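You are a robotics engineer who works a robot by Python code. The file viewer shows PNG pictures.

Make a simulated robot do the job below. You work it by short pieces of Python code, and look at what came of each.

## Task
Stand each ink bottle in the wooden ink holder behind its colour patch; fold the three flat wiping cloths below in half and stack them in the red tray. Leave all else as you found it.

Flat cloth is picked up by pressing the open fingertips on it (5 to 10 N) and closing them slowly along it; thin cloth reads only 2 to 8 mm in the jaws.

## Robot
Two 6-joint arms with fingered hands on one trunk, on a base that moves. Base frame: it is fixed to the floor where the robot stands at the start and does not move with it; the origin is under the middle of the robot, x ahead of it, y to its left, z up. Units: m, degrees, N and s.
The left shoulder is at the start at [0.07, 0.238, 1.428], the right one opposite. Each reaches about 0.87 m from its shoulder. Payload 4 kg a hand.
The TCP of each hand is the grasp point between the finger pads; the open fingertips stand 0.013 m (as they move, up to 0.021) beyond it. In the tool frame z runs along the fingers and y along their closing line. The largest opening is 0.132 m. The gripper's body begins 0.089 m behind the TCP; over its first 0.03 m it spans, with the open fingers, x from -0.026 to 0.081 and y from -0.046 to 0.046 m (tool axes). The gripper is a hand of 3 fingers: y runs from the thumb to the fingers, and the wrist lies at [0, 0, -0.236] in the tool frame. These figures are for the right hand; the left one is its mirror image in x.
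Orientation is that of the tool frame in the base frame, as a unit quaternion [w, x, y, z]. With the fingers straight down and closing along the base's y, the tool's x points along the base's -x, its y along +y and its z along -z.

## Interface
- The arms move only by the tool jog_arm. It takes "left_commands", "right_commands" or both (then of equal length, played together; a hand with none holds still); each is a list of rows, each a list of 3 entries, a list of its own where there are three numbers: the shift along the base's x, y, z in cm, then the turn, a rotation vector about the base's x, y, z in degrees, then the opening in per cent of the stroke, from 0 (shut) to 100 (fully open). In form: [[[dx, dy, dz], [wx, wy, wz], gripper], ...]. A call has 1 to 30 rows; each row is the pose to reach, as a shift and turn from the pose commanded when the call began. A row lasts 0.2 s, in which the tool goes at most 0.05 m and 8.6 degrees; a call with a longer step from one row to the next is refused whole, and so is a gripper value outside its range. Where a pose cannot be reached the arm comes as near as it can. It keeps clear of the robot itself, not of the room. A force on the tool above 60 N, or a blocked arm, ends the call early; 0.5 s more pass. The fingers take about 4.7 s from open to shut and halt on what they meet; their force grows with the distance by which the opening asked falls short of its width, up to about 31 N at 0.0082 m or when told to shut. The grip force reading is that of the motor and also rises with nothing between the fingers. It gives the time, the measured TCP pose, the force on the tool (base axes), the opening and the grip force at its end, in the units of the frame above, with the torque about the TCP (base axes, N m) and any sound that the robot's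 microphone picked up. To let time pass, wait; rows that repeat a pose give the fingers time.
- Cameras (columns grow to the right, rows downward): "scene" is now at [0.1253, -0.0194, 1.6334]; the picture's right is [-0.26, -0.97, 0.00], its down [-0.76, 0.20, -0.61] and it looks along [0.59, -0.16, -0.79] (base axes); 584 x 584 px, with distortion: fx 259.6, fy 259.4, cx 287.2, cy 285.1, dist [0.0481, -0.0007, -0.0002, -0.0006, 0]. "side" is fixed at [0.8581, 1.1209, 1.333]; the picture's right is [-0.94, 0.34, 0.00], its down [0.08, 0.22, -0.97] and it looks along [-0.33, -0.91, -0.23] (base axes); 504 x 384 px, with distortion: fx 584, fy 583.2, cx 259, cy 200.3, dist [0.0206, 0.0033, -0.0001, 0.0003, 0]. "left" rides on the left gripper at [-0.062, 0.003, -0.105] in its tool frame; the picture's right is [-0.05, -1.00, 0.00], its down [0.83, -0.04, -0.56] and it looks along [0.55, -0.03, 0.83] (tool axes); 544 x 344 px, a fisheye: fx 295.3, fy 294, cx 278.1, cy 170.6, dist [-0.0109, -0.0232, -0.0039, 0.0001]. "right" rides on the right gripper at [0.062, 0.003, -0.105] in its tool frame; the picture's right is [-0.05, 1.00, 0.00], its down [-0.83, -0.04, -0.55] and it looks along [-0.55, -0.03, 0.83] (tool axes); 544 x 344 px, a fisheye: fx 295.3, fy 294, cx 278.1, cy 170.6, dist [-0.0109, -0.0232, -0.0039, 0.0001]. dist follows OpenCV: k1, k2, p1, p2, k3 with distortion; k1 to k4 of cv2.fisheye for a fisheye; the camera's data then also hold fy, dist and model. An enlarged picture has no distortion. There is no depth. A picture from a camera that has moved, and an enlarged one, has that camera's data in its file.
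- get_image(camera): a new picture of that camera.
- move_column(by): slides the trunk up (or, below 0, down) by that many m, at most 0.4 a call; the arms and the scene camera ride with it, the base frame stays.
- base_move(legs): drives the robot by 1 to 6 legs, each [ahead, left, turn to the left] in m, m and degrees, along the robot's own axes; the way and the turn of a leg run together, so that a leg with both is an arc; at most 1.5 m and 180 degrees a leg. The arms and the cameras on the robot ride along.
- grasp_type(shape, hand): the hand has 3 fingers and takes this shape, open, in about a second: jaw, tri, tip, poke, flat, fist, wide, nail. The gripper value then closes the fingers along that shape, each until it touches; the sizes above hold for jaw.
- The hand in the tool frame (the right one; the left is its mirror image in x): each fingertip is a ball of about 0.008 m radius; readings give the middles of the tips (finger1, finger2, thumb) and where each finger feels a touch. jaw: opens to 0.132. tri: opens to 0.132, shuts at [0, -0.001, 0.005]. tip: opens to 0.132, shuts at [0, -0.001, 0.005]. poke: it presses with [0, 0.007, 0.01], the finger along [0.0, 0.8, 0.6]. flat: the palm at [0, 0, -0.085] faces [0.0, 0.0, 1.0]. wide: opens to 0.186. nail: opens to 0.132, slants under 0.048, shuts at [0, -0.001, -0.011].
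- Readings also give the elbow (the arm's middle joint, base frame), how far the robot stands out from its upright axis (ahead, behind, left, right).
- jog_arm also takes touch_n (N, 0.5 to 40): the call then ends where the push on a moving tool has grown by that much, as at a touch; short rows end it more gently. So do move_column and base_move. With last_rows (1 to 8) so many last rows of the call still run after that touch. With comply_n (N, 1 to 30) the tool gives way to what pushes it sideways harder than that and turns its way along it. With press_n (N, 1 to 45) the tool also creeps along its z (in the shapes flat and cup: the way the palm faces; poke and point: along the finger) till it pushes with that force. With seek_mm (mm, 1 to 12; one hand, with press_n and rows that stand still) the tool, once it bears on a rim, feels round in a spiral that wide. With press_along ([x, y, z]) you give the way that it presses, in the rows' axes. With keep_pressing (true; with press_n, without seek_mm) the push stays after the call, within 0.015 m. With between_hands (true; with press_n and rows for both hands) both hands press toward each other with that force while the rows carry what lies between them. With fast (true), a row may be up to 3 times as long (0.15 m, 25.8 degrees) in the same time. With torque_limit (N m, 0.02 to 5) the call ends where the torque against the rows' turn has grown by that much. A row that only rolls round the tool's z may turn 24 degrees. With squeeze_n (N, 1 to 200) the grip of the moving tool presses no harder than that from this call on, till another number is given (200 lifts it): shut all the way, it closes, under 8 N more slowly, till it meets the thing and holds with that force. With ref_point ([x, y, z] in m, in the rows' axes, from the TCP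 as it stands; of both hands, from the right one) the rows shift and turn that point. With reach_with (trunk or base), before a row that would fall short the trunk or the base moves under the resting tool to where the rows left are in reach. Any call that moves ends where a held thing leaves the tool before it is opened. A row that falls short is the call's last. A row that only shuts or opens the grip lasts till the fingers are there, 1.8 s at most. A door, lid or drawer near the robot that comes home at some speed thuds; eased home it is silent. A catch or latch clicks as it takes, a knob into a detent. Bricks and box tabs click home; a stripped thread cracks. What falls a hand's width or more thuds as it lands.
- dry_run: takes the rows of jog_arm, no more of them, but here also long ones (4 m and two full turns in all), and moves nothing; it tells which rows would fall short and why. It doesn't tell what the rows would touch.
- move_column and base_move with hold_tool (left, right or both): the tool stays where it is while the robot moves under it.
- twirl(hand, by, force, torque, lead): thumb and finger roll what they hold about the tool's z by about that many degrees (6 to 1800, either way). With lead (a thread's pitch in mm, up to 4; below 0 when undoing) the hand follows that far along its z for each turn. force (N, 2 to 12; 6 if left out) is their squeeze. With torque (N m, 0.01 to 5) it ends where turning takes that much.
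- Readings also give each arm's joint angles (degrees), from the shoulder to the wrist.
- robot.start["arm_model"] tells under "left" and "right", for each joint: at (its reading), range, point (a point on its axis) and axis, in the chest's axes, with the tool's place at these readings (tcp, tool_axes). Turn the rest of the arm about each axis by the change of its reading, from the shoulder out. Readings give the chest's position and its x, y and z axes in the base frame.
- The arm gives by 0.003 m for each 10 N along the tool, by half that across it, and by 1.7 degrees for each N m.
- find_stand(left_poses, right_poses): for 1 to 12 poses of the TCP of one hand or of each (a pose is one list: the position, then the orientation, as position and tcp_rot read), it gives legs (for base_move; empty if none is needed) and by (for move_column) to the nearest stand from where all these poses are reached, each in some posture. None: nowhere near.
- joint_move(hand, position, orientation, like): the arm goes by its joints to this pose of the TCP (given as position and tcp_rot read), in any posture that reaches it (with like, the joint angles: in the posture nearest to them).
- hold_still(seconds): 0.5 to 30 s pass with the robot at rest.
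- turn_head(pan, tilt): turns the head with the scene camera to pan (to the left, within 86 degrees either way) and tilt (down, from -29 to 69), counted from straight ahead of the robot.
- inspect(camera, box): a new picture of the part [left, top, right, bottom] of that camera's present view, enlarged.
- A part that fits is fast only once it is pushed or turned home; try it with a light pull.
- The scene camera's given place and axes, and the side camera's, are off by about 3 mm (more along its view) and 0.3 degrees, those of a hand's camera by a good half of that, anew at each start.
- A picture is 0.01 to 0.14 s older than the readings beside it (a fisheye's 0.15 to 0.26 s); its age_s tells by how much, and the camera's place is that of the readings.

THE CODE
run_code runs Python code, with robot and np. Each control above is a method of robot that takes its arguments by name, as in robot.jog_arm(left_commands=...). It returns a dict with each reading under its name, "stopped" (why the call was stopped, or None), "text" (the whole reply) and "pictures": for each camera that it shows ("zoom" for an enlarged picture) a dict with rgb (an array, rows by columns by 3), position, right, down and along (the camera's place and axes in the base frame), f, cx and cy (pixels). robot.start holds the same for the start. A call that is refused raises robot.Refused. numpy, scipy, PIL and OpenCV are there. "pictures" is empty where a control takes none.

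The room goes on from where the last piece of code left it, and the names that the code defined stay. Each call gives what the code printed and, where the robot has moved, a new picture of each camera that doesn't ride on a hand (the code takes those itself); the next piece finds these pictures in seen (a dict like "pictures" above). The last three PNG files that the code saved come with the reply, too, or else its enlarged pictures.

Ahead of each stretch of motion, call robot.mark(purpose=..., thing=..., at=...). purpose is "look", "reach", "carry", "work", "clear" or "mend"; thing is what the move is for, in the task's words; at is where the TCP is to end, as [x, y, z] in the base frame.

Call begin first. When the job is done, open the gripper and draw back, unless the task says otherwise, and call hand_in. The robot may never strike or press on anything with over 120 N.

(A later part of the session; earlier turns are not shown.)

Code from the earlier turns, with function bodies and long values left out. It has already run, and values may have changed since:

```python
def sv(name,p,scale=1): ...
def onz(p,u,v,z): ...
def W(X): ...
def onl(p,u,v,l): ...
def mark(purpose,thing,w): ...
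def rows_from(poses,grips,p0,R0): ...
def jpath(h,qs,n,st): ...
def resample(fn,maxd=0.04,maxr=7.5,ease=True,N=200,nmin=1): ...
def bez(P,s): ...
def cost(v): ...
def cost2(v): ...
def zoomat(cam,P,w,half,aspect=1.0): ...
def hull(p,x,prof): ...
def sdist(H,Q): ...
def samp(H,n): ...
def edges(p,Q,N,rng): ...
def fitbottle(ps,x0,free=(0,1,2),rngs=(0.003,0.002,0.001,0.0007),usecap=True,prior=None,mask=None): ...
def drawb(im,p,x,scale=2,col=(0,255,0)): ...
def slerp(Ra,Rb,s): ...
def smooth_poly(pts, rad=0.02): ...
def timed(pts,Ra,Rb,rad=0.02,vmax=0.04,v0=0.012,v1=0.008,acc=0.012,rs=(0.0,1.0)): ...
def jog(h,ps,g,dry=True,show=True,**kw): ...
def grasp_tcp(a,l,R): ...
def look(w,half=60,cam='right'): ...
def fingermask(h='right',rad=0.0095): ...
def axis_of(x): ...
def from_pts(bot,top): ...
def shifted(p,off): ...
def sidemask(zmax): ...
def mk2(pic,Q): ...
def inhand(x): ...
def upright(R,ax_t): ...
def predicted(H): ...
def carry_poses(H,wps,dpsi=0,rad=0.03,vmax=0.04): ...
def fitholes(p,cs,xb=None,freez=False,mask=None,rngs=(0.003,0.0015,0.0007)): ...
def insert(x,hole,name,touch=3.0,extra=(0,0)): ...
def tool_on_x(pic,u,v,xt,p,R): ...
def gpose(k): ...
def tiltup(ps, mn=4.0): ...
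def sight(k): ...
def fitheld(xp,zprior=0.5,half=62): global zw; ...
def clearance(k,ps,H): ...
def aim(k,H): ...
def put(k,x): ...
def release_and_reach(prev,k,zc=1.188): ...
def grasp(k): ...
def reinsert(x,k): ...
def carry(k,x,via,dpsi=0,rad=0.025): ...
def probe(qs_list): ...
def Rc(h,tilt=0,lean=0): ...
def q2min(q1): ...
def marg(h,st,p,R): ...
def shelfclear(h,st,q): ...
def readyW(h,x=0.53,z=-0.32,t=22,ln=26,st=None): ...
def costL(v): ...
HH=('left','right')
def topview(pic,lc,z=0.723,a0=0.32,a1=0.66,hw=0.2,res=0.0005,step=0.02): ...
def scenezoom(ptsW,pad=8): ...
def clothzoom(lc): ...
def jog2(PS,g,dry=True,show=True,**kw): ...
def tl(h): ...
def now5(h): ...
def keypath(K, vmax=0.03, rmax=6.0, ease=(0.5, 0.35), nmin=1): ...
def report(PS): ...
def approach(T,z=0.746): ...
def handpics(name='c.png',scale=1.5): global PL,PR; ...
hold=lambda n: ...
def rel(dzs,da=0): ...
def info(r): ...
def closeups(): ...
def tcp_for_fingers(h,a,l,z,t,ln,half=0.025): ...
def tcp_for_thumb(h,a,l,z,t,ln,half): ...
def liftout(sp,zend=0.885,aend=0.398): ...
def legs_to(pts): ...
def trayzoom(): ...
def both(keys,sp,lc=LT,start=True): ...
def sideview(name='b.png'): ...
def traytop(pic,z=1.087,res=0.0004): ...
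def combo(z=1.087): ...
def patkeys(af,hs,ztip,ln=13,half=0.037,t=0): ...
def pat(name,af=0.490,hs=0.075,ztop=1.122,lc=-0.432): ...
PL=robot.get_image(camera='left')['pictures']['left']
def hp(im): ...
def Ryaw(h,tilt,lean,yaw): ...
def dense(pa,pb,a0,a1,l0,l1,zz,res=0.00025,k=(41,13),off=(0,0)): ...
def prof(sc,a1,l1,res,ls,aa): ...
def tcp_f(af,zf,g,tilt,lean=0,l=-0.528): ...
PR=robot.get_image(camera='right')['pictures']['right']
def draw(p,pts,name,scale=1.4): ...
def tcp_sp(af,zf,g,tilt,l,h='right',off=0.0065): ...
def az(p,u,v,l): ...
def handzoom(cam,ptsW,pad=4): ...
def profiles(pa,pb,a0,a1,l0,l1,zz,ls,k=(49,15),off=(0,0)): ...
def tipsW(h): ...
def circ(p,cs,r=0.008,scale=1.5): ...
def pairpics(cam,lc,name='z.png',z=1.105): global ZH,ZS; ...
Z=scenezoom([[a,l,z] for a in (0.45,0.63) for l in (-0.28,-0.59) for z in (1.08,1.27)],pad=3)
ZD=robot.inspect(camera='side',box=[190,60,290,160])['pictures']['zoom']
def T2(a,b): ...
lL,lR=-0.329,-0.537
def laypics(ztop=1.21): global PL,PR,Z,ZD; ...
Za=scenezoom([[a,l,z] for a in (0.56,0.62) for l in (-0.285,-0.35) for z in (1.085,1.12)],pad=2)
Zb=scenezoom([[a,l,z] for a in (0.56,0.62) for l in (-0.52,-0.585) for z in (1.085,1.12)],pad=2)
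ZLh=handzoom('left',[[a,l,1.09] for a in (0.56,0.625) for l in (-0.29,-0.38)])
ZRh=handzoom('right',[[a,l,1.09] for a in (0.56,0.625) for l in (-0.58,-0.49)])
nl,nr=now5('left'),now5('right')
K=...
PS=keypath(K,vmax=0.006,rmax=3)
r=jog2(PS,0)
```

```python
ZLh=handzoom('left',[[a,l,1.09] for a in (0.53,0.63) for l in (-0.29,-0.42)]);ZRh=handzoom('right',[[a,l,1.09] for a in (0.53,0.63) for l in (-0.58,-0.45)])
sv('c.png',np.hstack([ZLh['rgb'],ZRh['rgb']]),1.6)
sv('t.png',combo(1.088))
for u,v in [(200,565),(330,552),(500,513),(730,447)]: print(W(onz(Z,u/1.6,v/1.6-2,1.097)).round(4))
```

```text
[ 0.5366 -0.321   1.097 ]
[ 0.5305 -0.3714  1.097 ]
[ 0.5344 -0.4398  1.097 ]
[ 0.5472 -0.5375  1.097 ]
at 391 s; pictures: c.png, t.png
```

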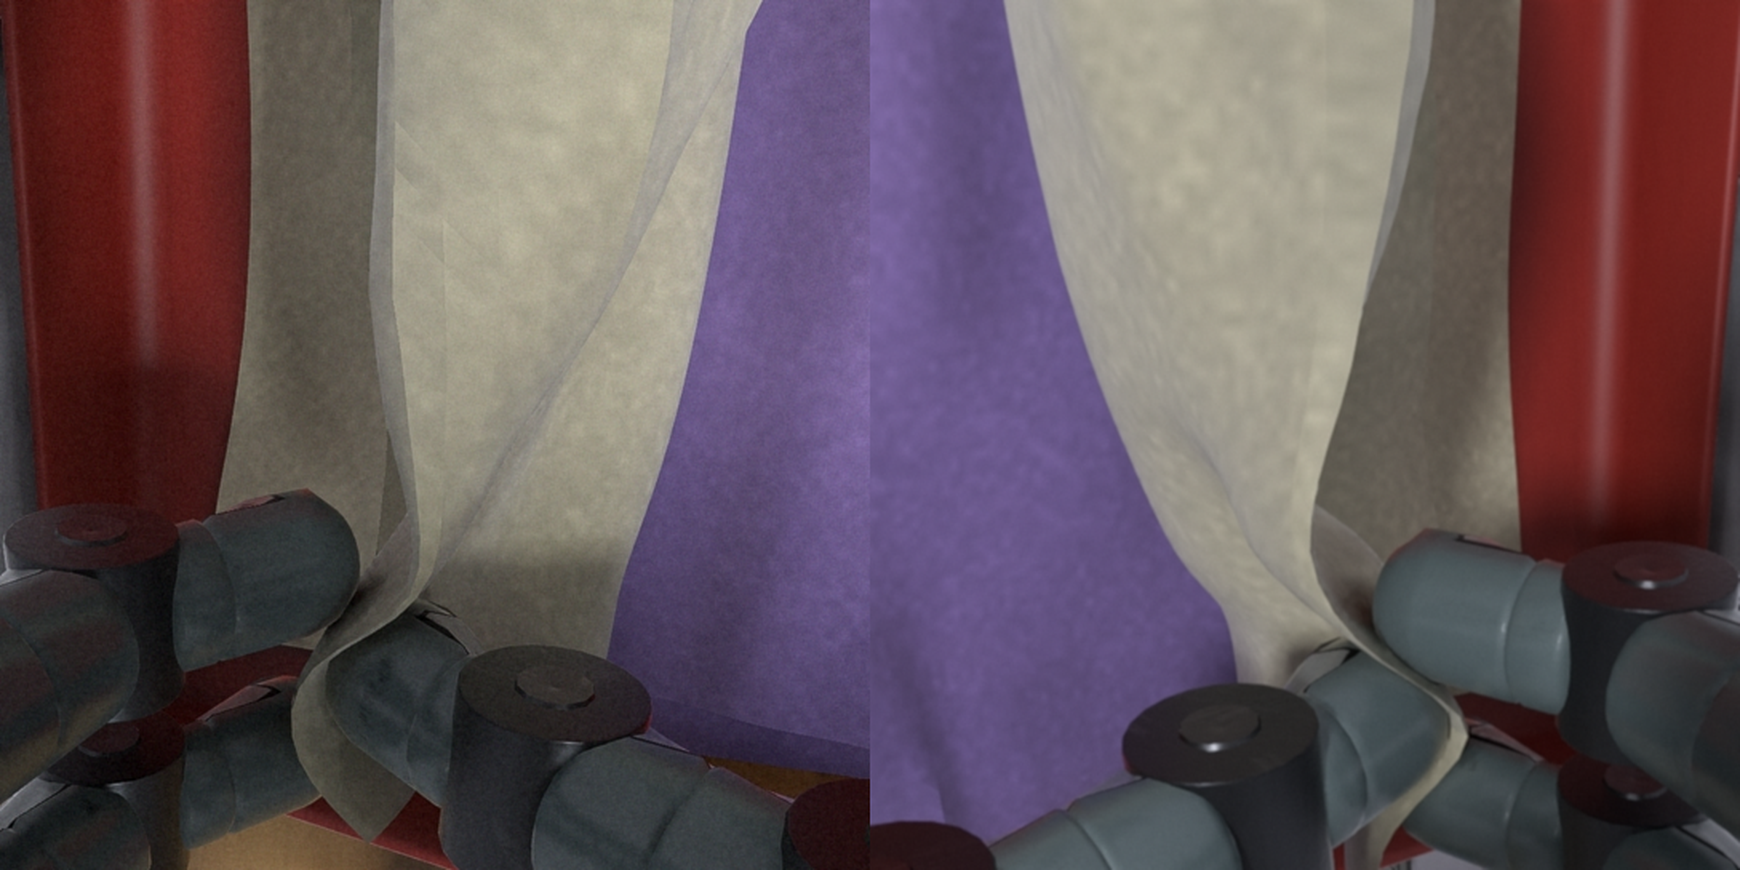

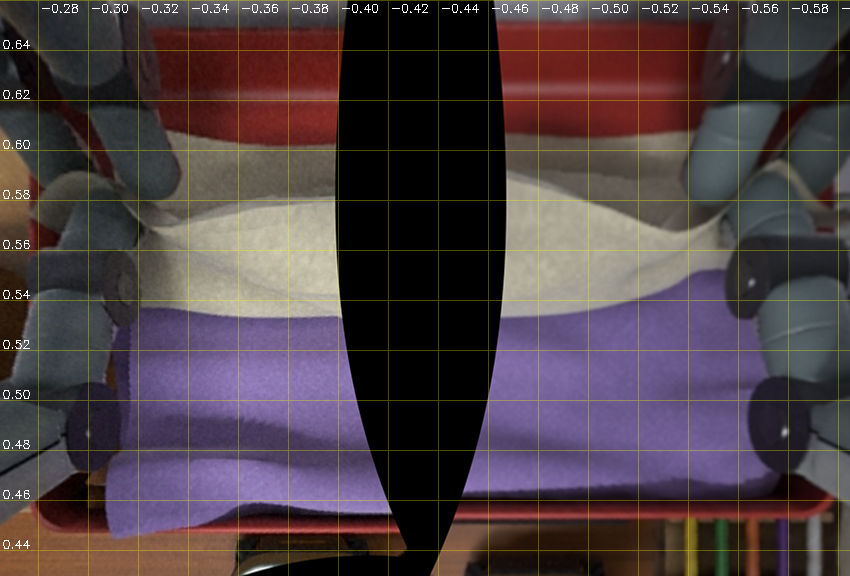

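```python
def avgzoom(cam,ptsW,n=5):
    zs=[handzoom(cam,ptsW) for _ in range(n)];z=dict(zs[0]);z['rgb']=np.mean([q['rgb'].astype(float) for q in zs],0).astype(np.uint8);return z
def enh(im,lo=50,hi=150): return np.clip((im.astype(float)-lo)*255/(hi-lo),0,255).astype(np.uint8)
A=avgzoom('left',[[a,l,1.09] for a in (0.565,0.615) for l in (-0.30,-0.39)]);Bq=avgzoom('right',[[a,l,1.09] for a in (0.565,0.615) for l in (-0.57,-0.48)])
sv('c.png',np.hstack([enh(A['rgb']),enh(Bq['rgb'])]),1.6)
ZD=robot.inspect(camera='side',box=[204,116,234,142])['pictures']['zoom'];sv('s.png',ZD,1.6)
```

```text
at 391 s; pictures: c.png, s.png
```

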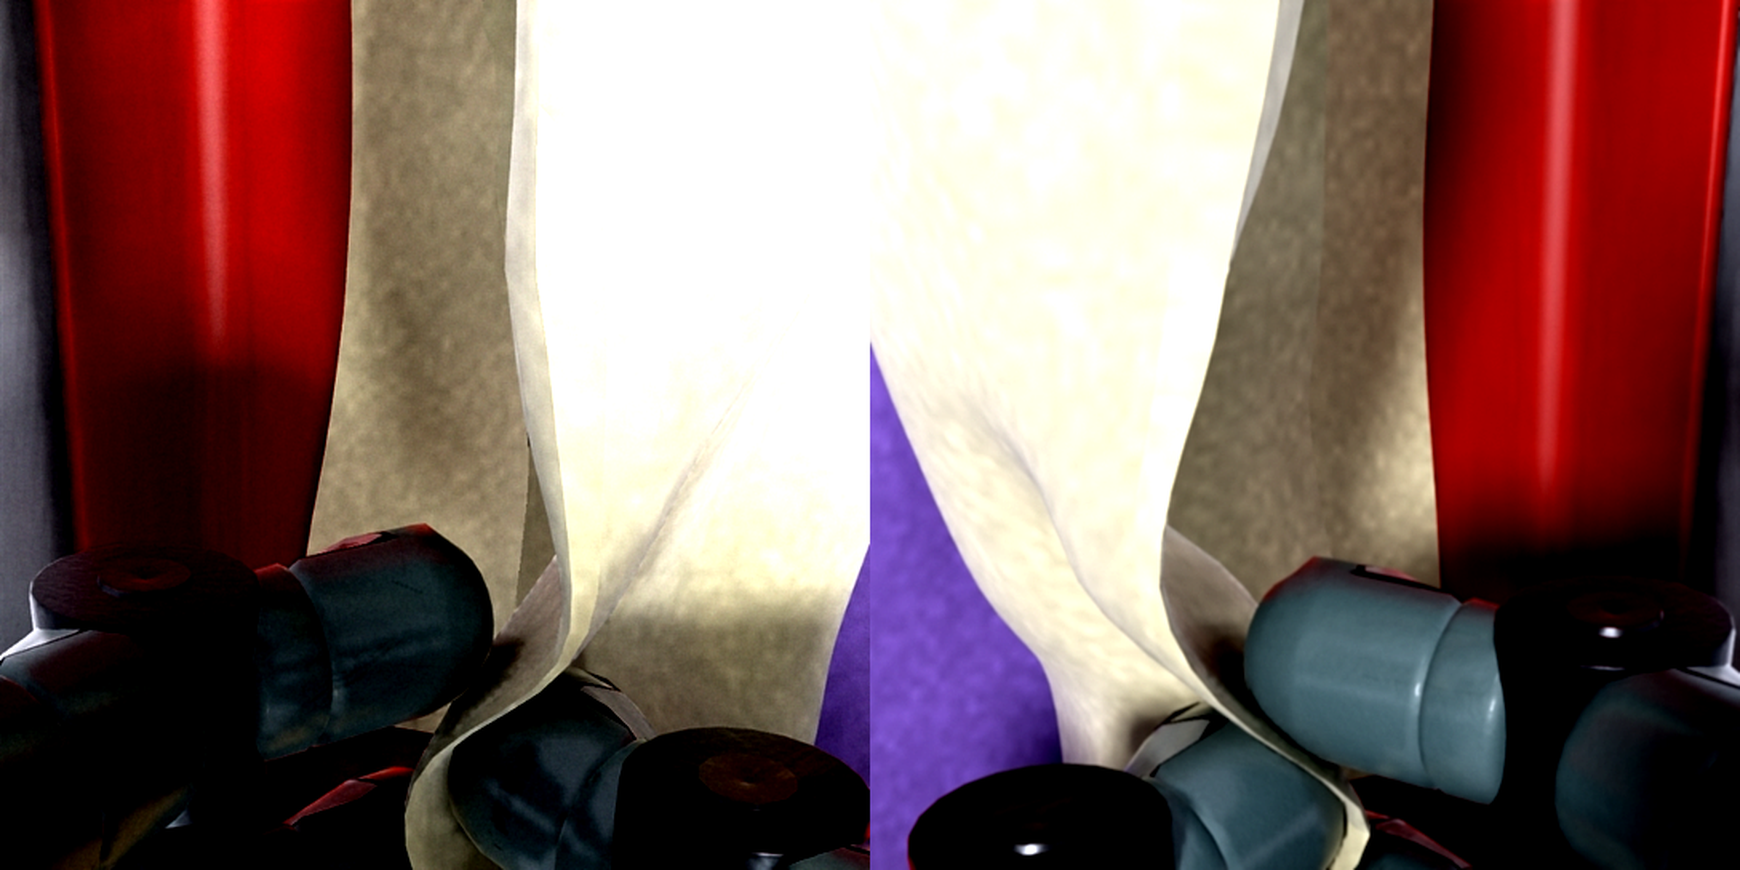

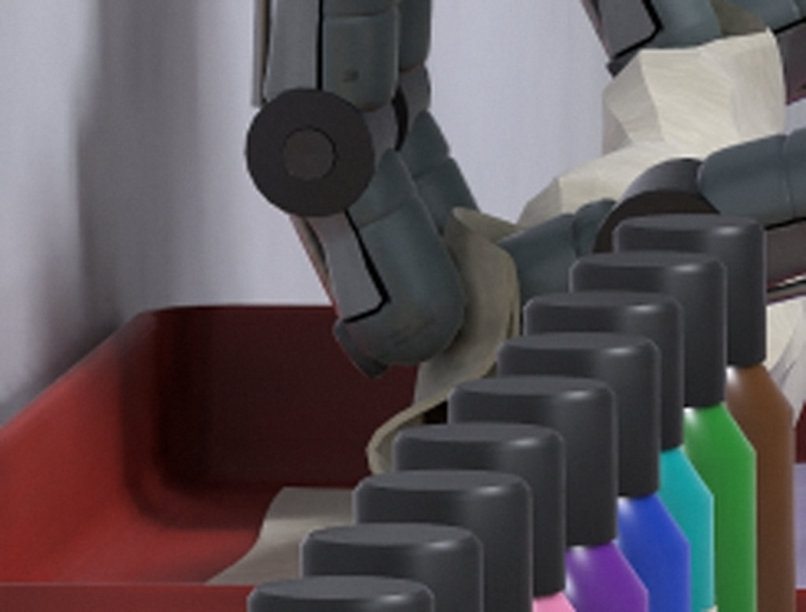

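```python
nl,nr=now5('left'),now5('right')
lL,lR=-0.327,-0.539
K={'left':[nl,[0.546,-0.328,1.165,31,9],[0.544,lL,1.190,34,10],[0.552,lL,1.201,36,9],[0.579,lL,1.201,39,7]],
   'right':[nr,[0.543,-0.538,1.170,31,8],[0.547,lR,1.190,34,8],[0.555,lR,1.199,36,7],[0.577,lR,1.199,39,6]]}
PS=keypath(K,vmax=0.008,rmax=3);report(PS)
mark('mend','beige wiping cloth',PS['right'][-1][0])
r=jog2(PS,0);info(r)
laypics(1.2)
```

```text
left margin [2, 2, 2, 2, 2, 1, 1, 0, 0, 0, 1, 1, 2] shelf mm [22, 29, 37, 44, 52, 60, 68, 76, 78, 78, 78, 78, 78]
right margin [2, 2, 2, 2, 2, 1, 1, 1, 0, 1, 1, 2, 2] shelf mm [32, 37, 43, 49, 55, 62, 68, 74, 76, 76, 76, 76, 76]
t 394.3 stopped None
  left W [ 0.5796 -0.3267  1.2009] F [ 0.6 -0.7  0.1] w 0.0098 gf 31.1 q [40.5, -14.3, 0.0, 75.5, -7.2, -76.9, 1.7]
  right W [ 0.5768 -0.5392  1.1994] F [0.1 0.1 0.3] w 0.0062 gf 30.9 q [39.7, -14.2, 0.0, 76.8, -8.7, -77.6, 2.1]
    left err mm [ 0.6  0.3 -0.1] deg [-0.1 -0.1 -0.2] rows 13
    right err mm [-0.2 -0.2  0.4] deg [-0.2  0.   0.1] rows 13
['left_fingertips: [[-0.0121, 0.009, 0.0026], [0.0119, 0.0097, 0.0034], [0.0, -0.005, -0.0001]]', 'right_fingertips: [[0.012, 0.0061, 0.0028], [-0.0119, 0.0067, 0.003], [-0.0001, -0.0028, -0.0002]]']
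at 395 s; pictures: scene, side, c.png, t.png, s.png
```

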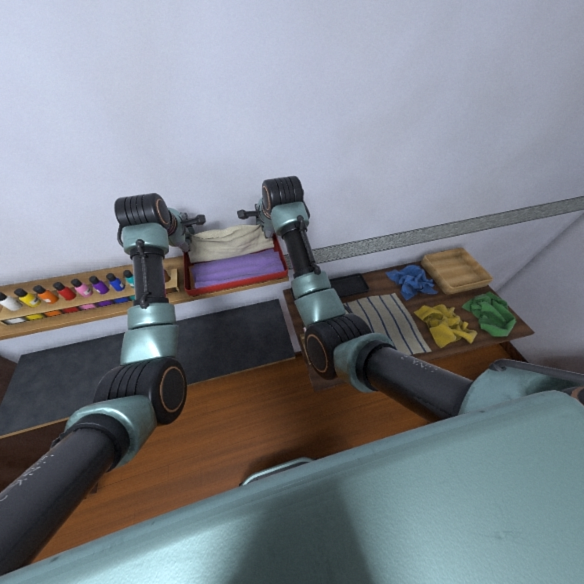

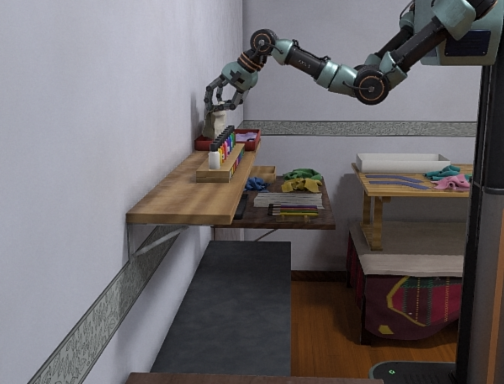

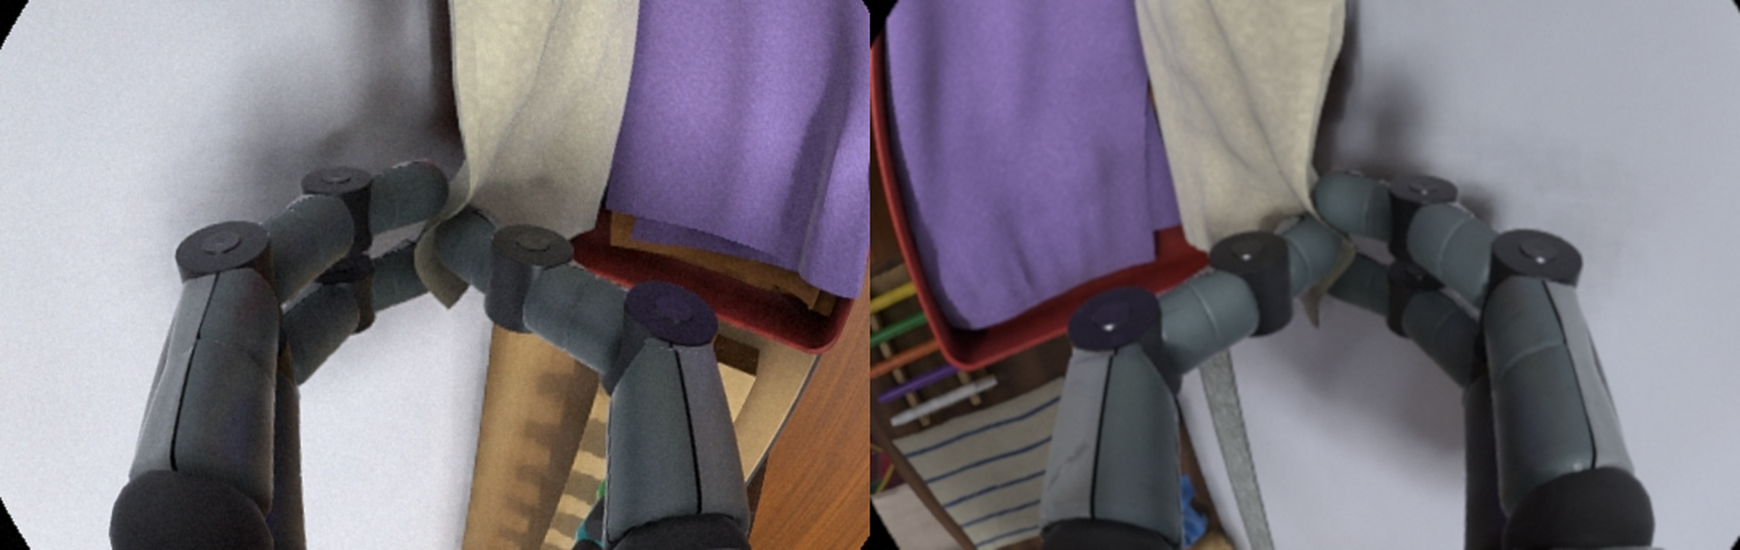

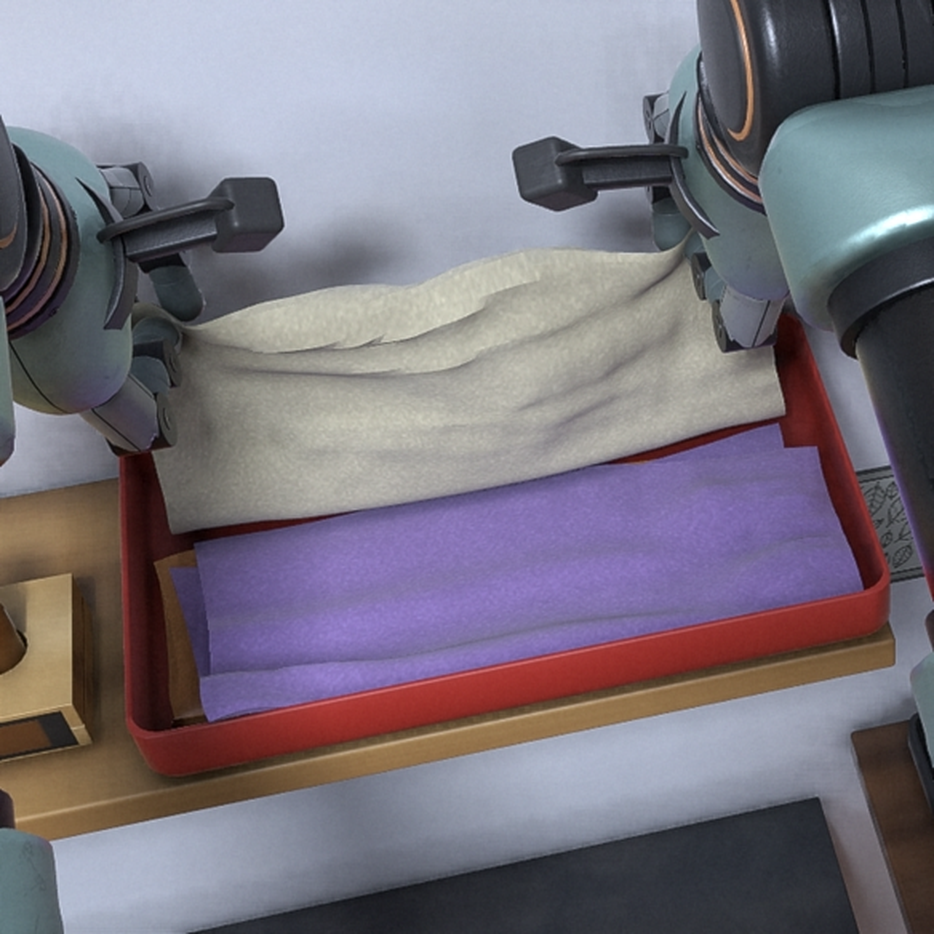

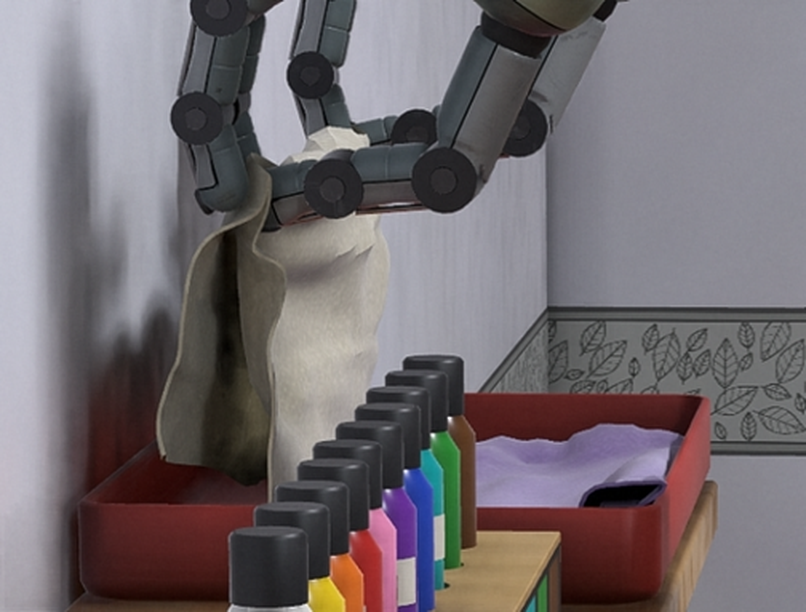

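```python
k=1.6
for u,v in [(174,533),(400,505),(600,464),(785,414)]: print(W(onz(Z,u/1.6,v/1.6-2,1.090)).round(4))
print('TL',onl(ZD,161/k,458/k,-0.30).round(4))
for (u,v),ls in [((215,468),(-0.34,-0.37,-0.40)),((250,484),(-0.40,-0.43,-0.46)),((268,478),(-0.46,-0.50,-0.54))]:
    print((u,v),[onl(ZD,u/k,v/k,l).round(4) for l in ls])
print('front layer',onl(ZD,272/k,495/k,-0.303).round(4),'pinch',onl(ZD,262/k,200/k,-0.327).round(4))
```

```text
[ 0.582  -0.3013  1.09  ]
[ 0.5742 -0.3956  1.09  ]
[ 0.5769 -0.4827  1.09  ]
[ 0.587  -0.5678  1.09  ]
TL [ 0.6042 -0.3     1.1249]
(215, 468) [array([ 0.5935, -0.34  ,  1.1169]), array([ 0.5978, -0.37  ,  1.1131]), array([ 0.602 , -0.4   ,  1.1093])]
(250, 484) [array([ 0.5909, -0.4   ,  1.1043]), array([ 0.595 , -0.43  ,  1.1004]), array([ 0.599 , -0.46  ,  1.0965])]
(268, 478) [array([ 0.593 , -0.46  ,  1.0985]), array([ 0.5983, -0.5   ,  1.0934]), array([ 0.6036, -0.54  ,  1.0883])]
front layer [ 0.5712 -0.303   1.1135] pinch [ 0.5758 -0.327   1.1998]
at 395 s; pictures: none, as the robot has not moved
```

```python
nl,nr=now5('left'),now5('right')
K={'left':[nl,[0.584,lL,1.192,39,7],[0.579,lL,1.180,38,7],[0.577,lL,1.166,37,7],[0.569,lL,1.155,34,7],[0.555,lL,1.142,29,7],[0.541,lL,1.131,23,7]],
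   'right':[nr,[0.581,lR,1.192,39,6],[0.576,lR,1.180,38,6],[0.567,lR,1.170,36,6],[0.558,lR,1.161,33,6],[0.545,lR,1.149,28,6],[0.531,lR,1.137,22,6]]}
PS=keypath(K,vmax=0.007,rmax=3);report(PS)
mark('mend','beige wiping cloth',PS['right'][-1][0])
r=jog2(PS,0);info(r)
def edgepics():
    global A,Bq,Z,PL,PR
    PL=robot.get_image(camera='left')['pictures']['left'];PR=robot.get_image(camera='right')['pictures']['right']
    A=avgzoom('left',[[a,l,1.09] for a in (0.53,0.62) for l in (-0.29,-0.41)],3);Bq=avgzoom('right',[[a,l,1.09] for a in (0.53,0.62) for l in (-0.58,-0.46)],3)
    sv('c.png',np.hstack([enh(A['rgb'],30,200),enh(Bq['rgb'],30,200)]),1.6)
    Z=scenezoom([[a,l,z] for a in (0.45,0.63) for l in (-0.28,-0.59) for z in (1.08,1.14)],pad=3);sv('t.png',Z,1.6)
    sv('s.png',combo(1.088))
edgepics()
```

```text
left margin [2, 3, 2, 2, 2, 2, 3, 3, 3, 3, 4, 4, 5, 5] shelf mm [75, 69, 62, 56, 48, 42, 36, 31, 26, 21, 17, 12, 9, 8]
right margin [2, 3, 2, 2, 2, 1, 2, 2, 2, 3, 3, 4, 4, 5] shelf mm [74, 69, 62, 56, 51, 46, 41, 37, 33, 28, 24, 19, 16, 14]
t 398.1 stopped None
  left W [ 0.5408 -0.3273  1.1317] F [ 0.6 -0.7  0.2] w 0.0098 gf 30.8 q [41.9, -13.3, 0.0, 66.7, -5.9, -85.3, 4.7]
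  right W [ 0.5312 -0.5389  1.1369] F [0.2 0.4 0.2] w 0.0062 gf 31.4 q [40.6, -13.1, 0.0, 70.3, -6.5, -88.6, 4.7]
    left err mm [-0.2 -0.3  0.7] deg [0.3 0.  0.4] rows 14
    right err mm [ 0.2  0.1 -0.1] deg [ 0.1 -0.1 -0.3] rows 14
['left_fingertips: [[-0.0121, 0.009, 0.0026], [0.0119, 0.0097, 0.0034], [0.0, -0.005, -0.0001]]', 'right_fingertips: [[0.012, 0.0061, 0.0028], [-0.0119, 0.0067, 0.003], [-0.0001, -0.0028, -0.0002]]']
at 398 s; pictures: scene, side, c.png, t.png, s.png
```

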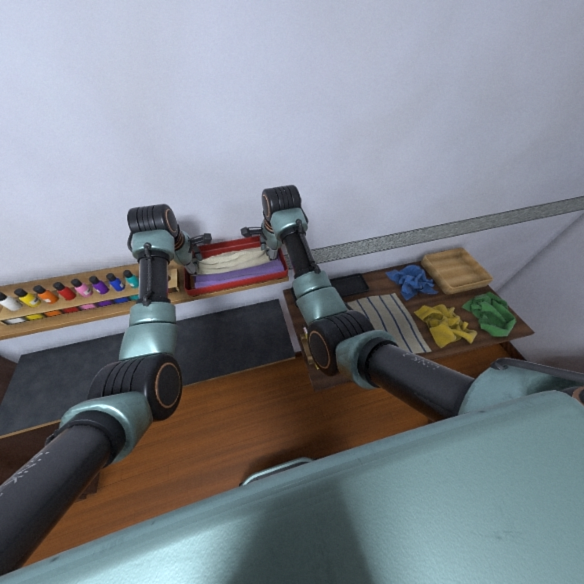

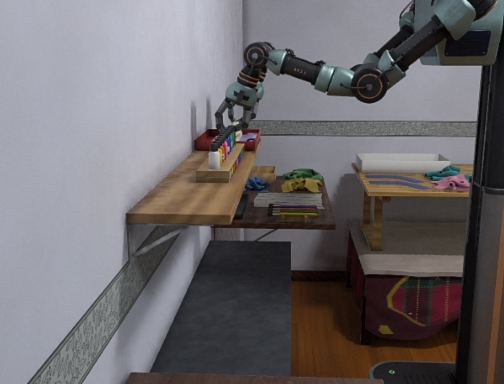

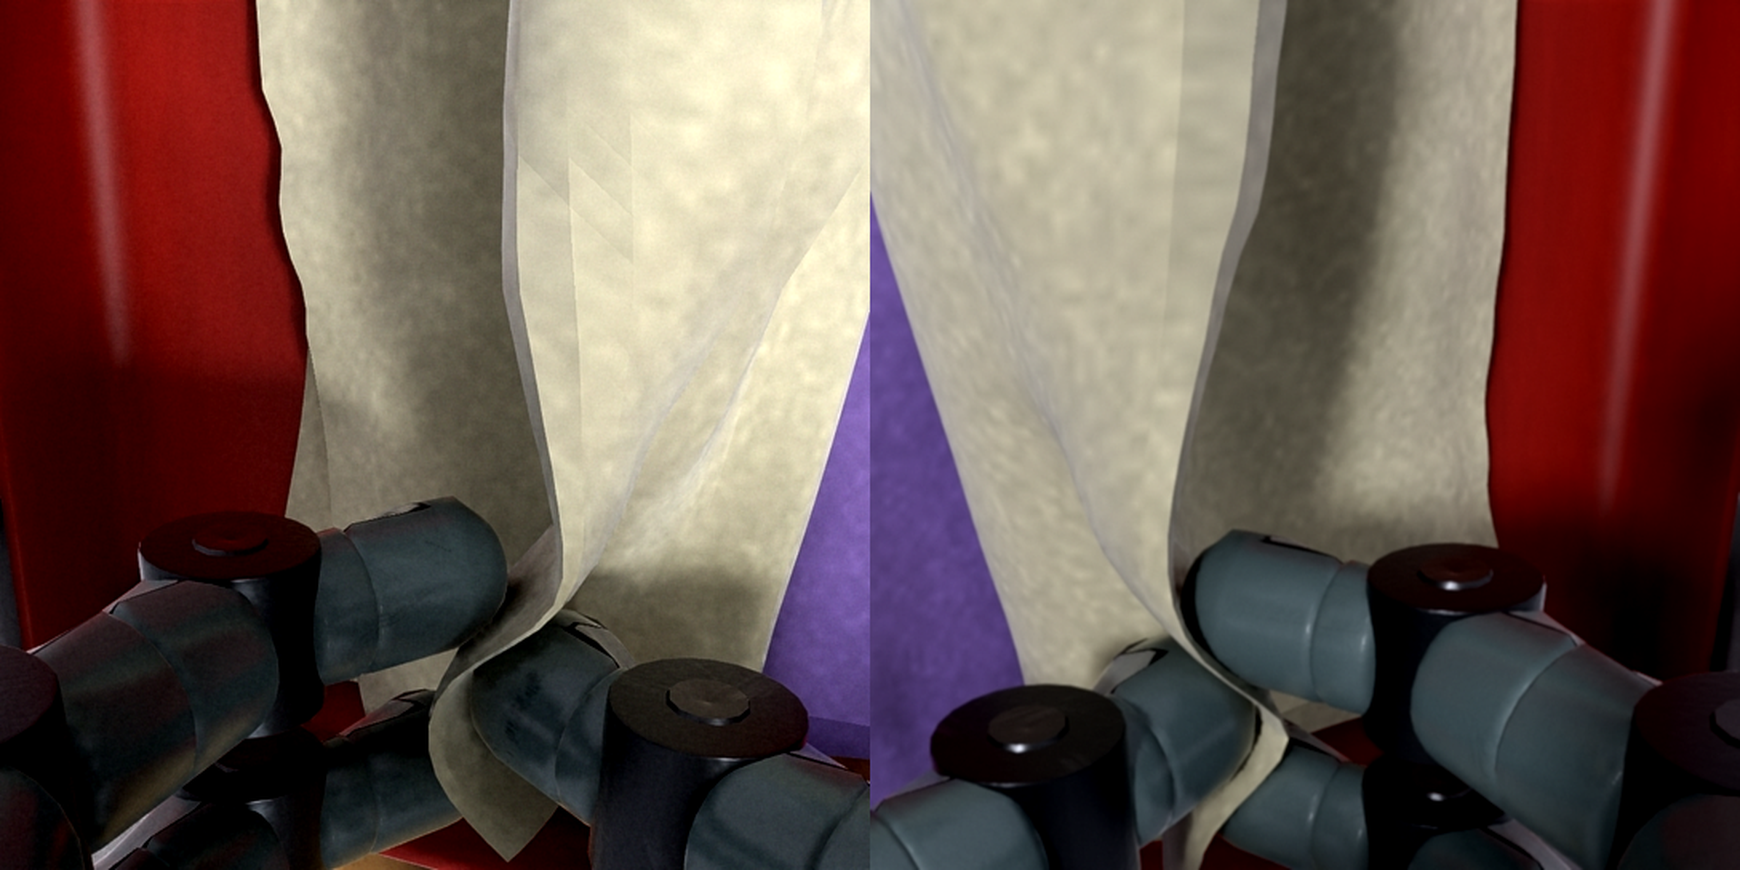

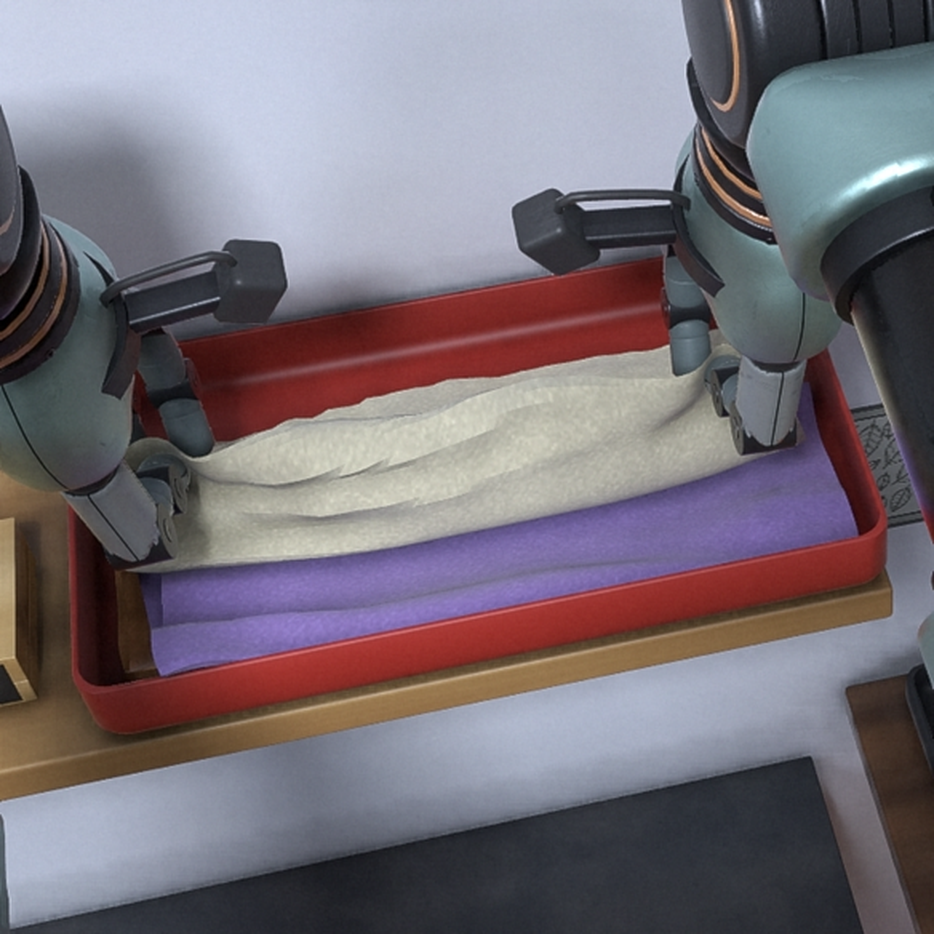

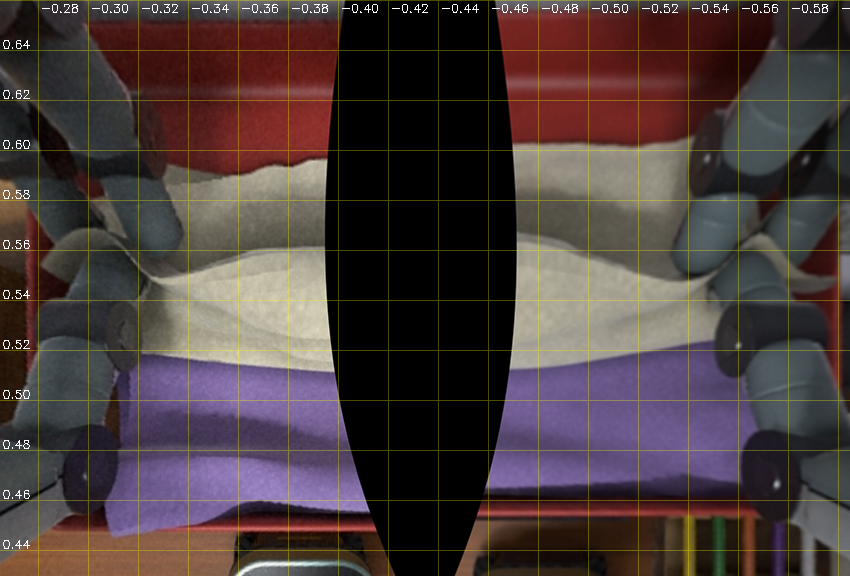

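```python
nl,nr=now5('left'),now5('right')
K={'left':[nl,[0.529,-0.329,1.124,16,5],[0.517,-0.331,1.120,9,3]],
   'right':[nr,[0.519,lR,1.128,15,4],[0.508,-0.540,1.123,8,2]]}
PS=keypath(K,vmax=0.006,rmax=3);report(PS)
mark('mend','beige wiping cloth',PS['right'][-1][0])
r=jog2(PS,0);info(r)
def edgepics(a0=0.48):
    global A,Bq,Z,PL,PR
    PL=robot.get_image(camera='left')['pictures']['left'];PR=robot.get_image(camera='right')['pictures']['right']
    A=avgzoom('left',[[a,l,1.09] for a in (a0,0.62) for l in (-0.29,-0.40)],3);Bq=avgzoom('right',[[a,l,1.09] for a in (a0,0.62) for l in (-0.58,-0.47)],3)
    sv('c.png',np.hstack([enh(A['rgb'],30,200),enh(Bq['rgb'],30,200)]),1.6)
    Z=scenezoom([[a,l,z] for a in (0.45,0.63) for l in (-0.28,-0.59) for z in (1.08,1.14)],pad=3);sv('t.png',Z,1.6)
    sv('s.png',combo(1.088))
edgepics()
```

```text
left margin [5, 6, 7, 7, 8, 9, 9] shelf mm [7, 4, 2, 0, -2, -3, -3]
right margin [5, 5, 6, 7, 8, 9, 9] shelf mm [12, 9, 6, 4, 2, 0, 0]
t 399.9 stopped None
  left W [ 0.5174 -0.3314  1.1197] F [ 0.8 -0.5 -0.1] w 0.0098 gf 31.2 q [50.3, -13.6, 0.0, 52.4, -6.9, -93.9, 8.1]
  right W [ 0.508  -0.5403  1.1234] F [0.  0.  0.3] w 0.0062 gf 30.6 q [48.2, -13.1, 0.0, 57.2, -8.0, -97.4, 7.4]
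    left err mm [ 0.4 -0.4 -0.3] deg [-0.2  0.2 -0.2] rows 7
    right err mm [-0.  -0.3  0.4] deg [ 0.1 -0.   0.4] rows 7
['left_fingertips: [[-0.0122, 0.0076, 0.0026], [0.0119, 0.0097, 0.0034], [0.0, -0.005, -0.0001]]', 'right_fingertips: [[0.012, 0.0061, 0.0028], [-0.0119, 0.0067, 0.003], [-0.0001, -0.0028, -0.0002]]']
at 400 s; pictures: scene, side, c.png, t.png, s.png
```

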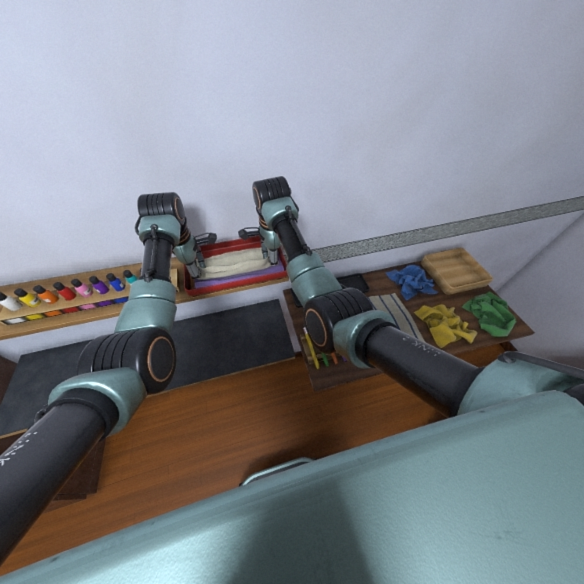

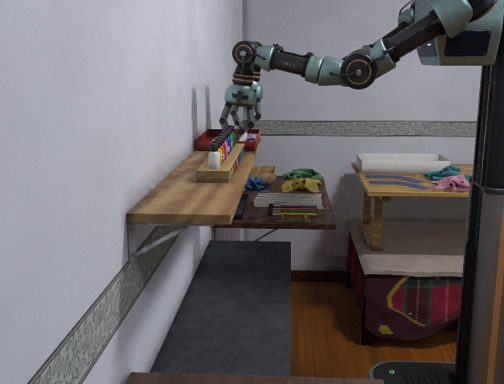

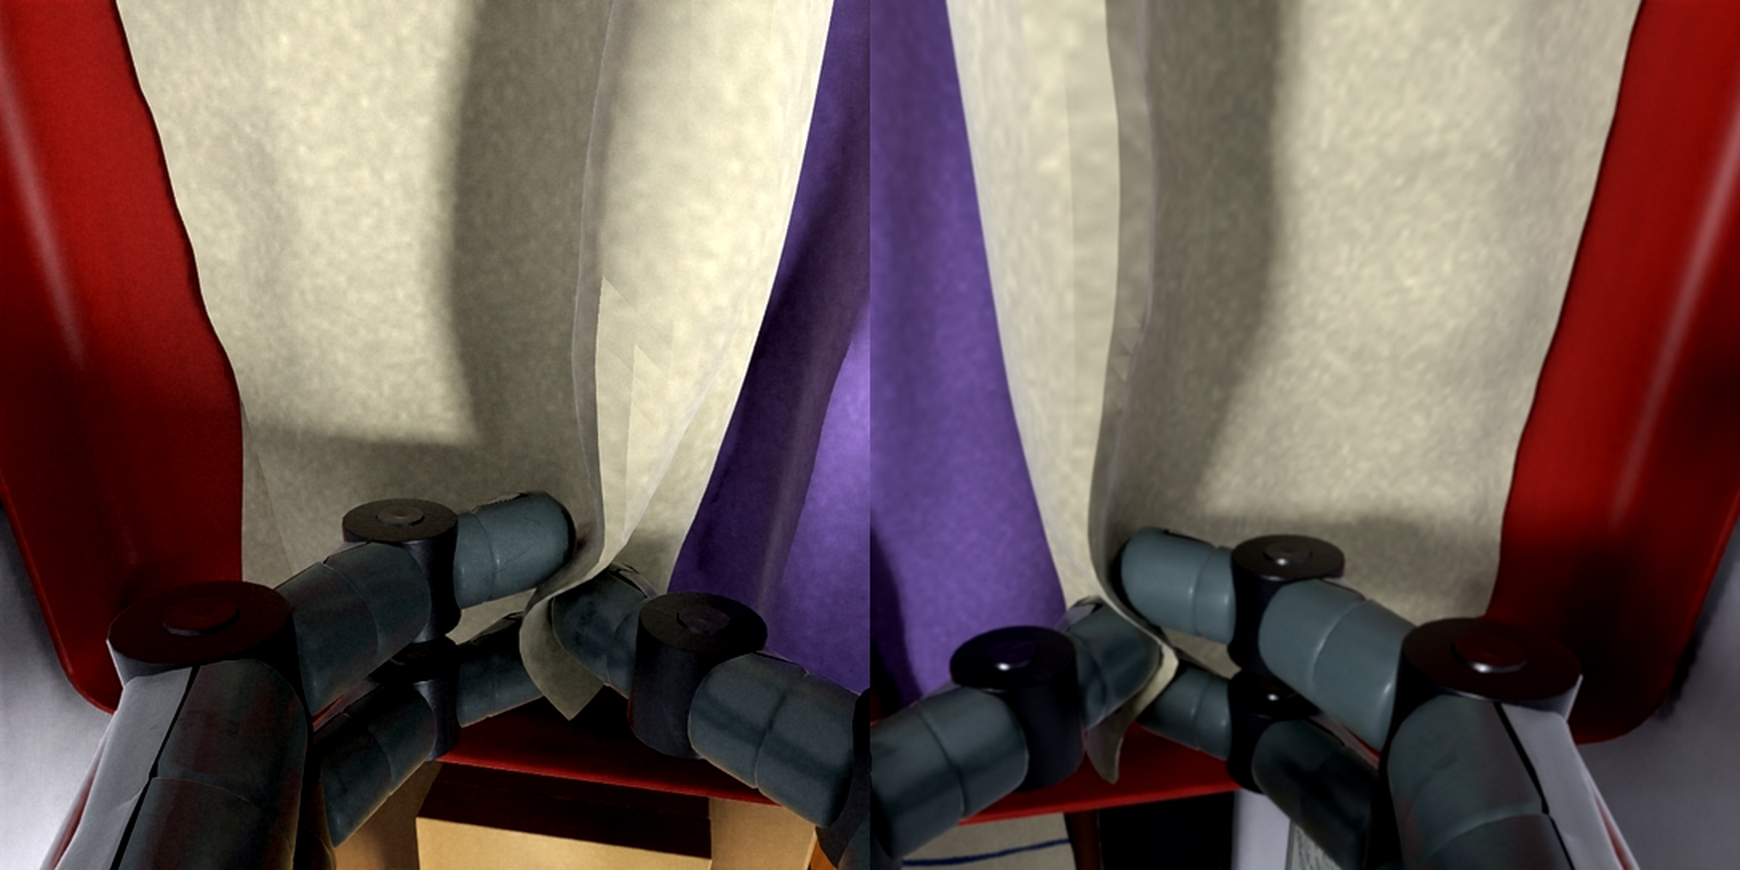

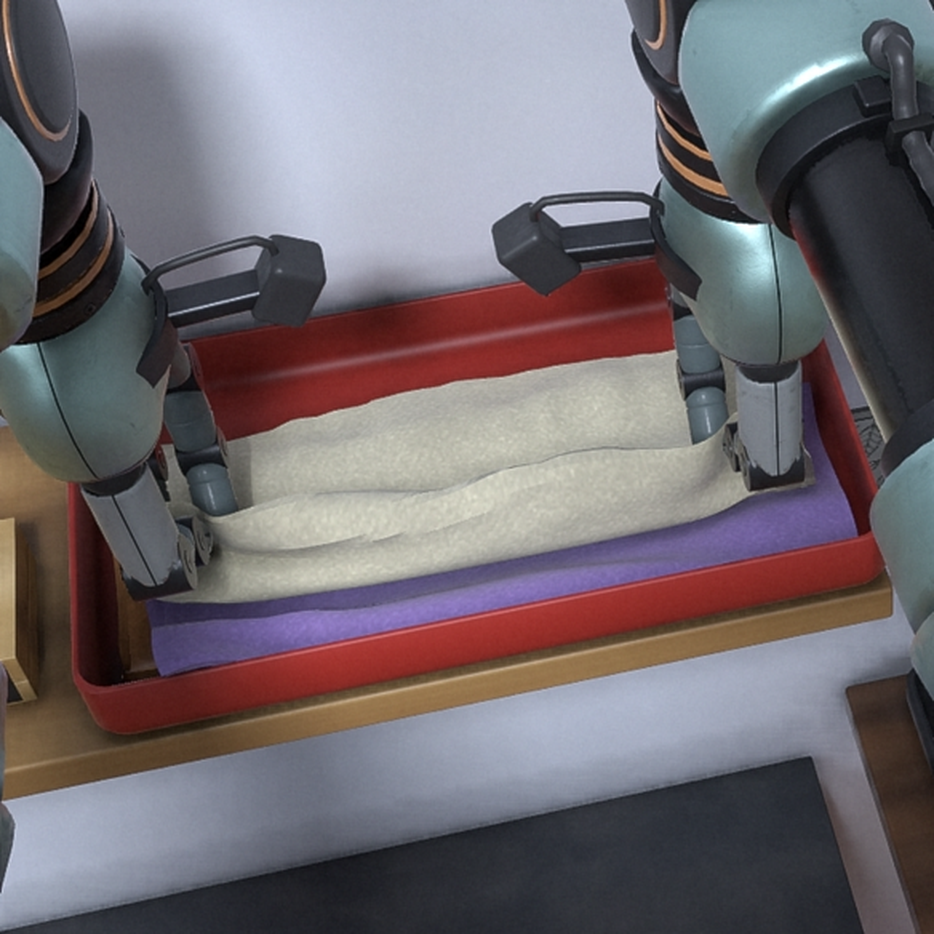

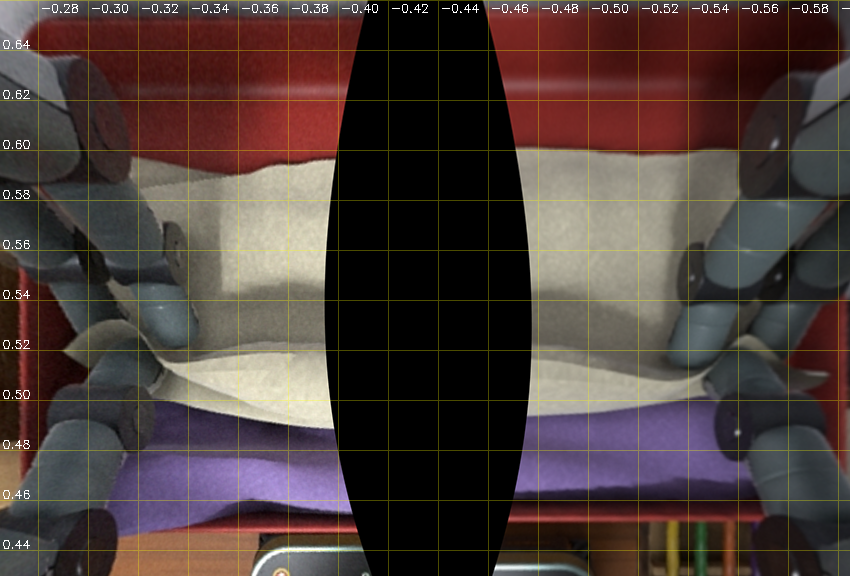

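```python
gs=[7,10,13,16,18,18]
PS={}
for h in HH:
    n=now5(h);PS[h]=[(np.array([n[0]-0.066*max(0,g-5)/100-0.002*i/5,n[1],n[2]+0.003*i/5]),Rc(h,n[3]-4*i/5,n[4])) for i,g in enumerate(gs)]
report(PS)
mark('clear','beige wiping cloth',PS['right'][-1][0])
r=jog2(PS,gs);info(r)
edgepics(0.46)
```

```text
left margin [9, 9, 9, 9, 10, 10] shelf mm [-3, -3, -2, -2, -1, -1]
right margin [9, 9, 9, 10, 10, 10] shelf mm [0, 1, 2, 2, 3, 3]
t 401.5 stopped None
  left W [ 0.5071 -0.3311  1.1221] F [ 0.7 -0.4 -0.1] w 0.0218 gf 0.0 q [52.1, -13.4, 0.0, 50.0, -6.0, -97.3, 8.6]
  right W [ 0.498  -0.5397  1.1256] F [0.2 0.2 0.1] w 0.0235 gf 0.0 q [50.2, -12.9, 0.0, 54.3, -7.0, -100.8, 8.6]
    left err mm [ 0.2  0.3 -0.6] deg [ 0.  -0.  -0.2] rows 6
    right err mm [ 0.6  0.5 -0.8] deg [-0.   0.1 -0.3] rows 6
['left_fingertips: [[-0.0115, 0.0195, 0.0061], [0.0126, 0.0199, 0.0054], [-0.0002, -0.0204, 0.0054]]', 'right_fingertips: [[0.0129, 0.0192, 0.0055], [-0.0113, 0.0204, 0.0063], [-0.0007, -0.0209, 0.003]]']
at 402 s; pictures: scene, side, c.png, t.png, s.png
```

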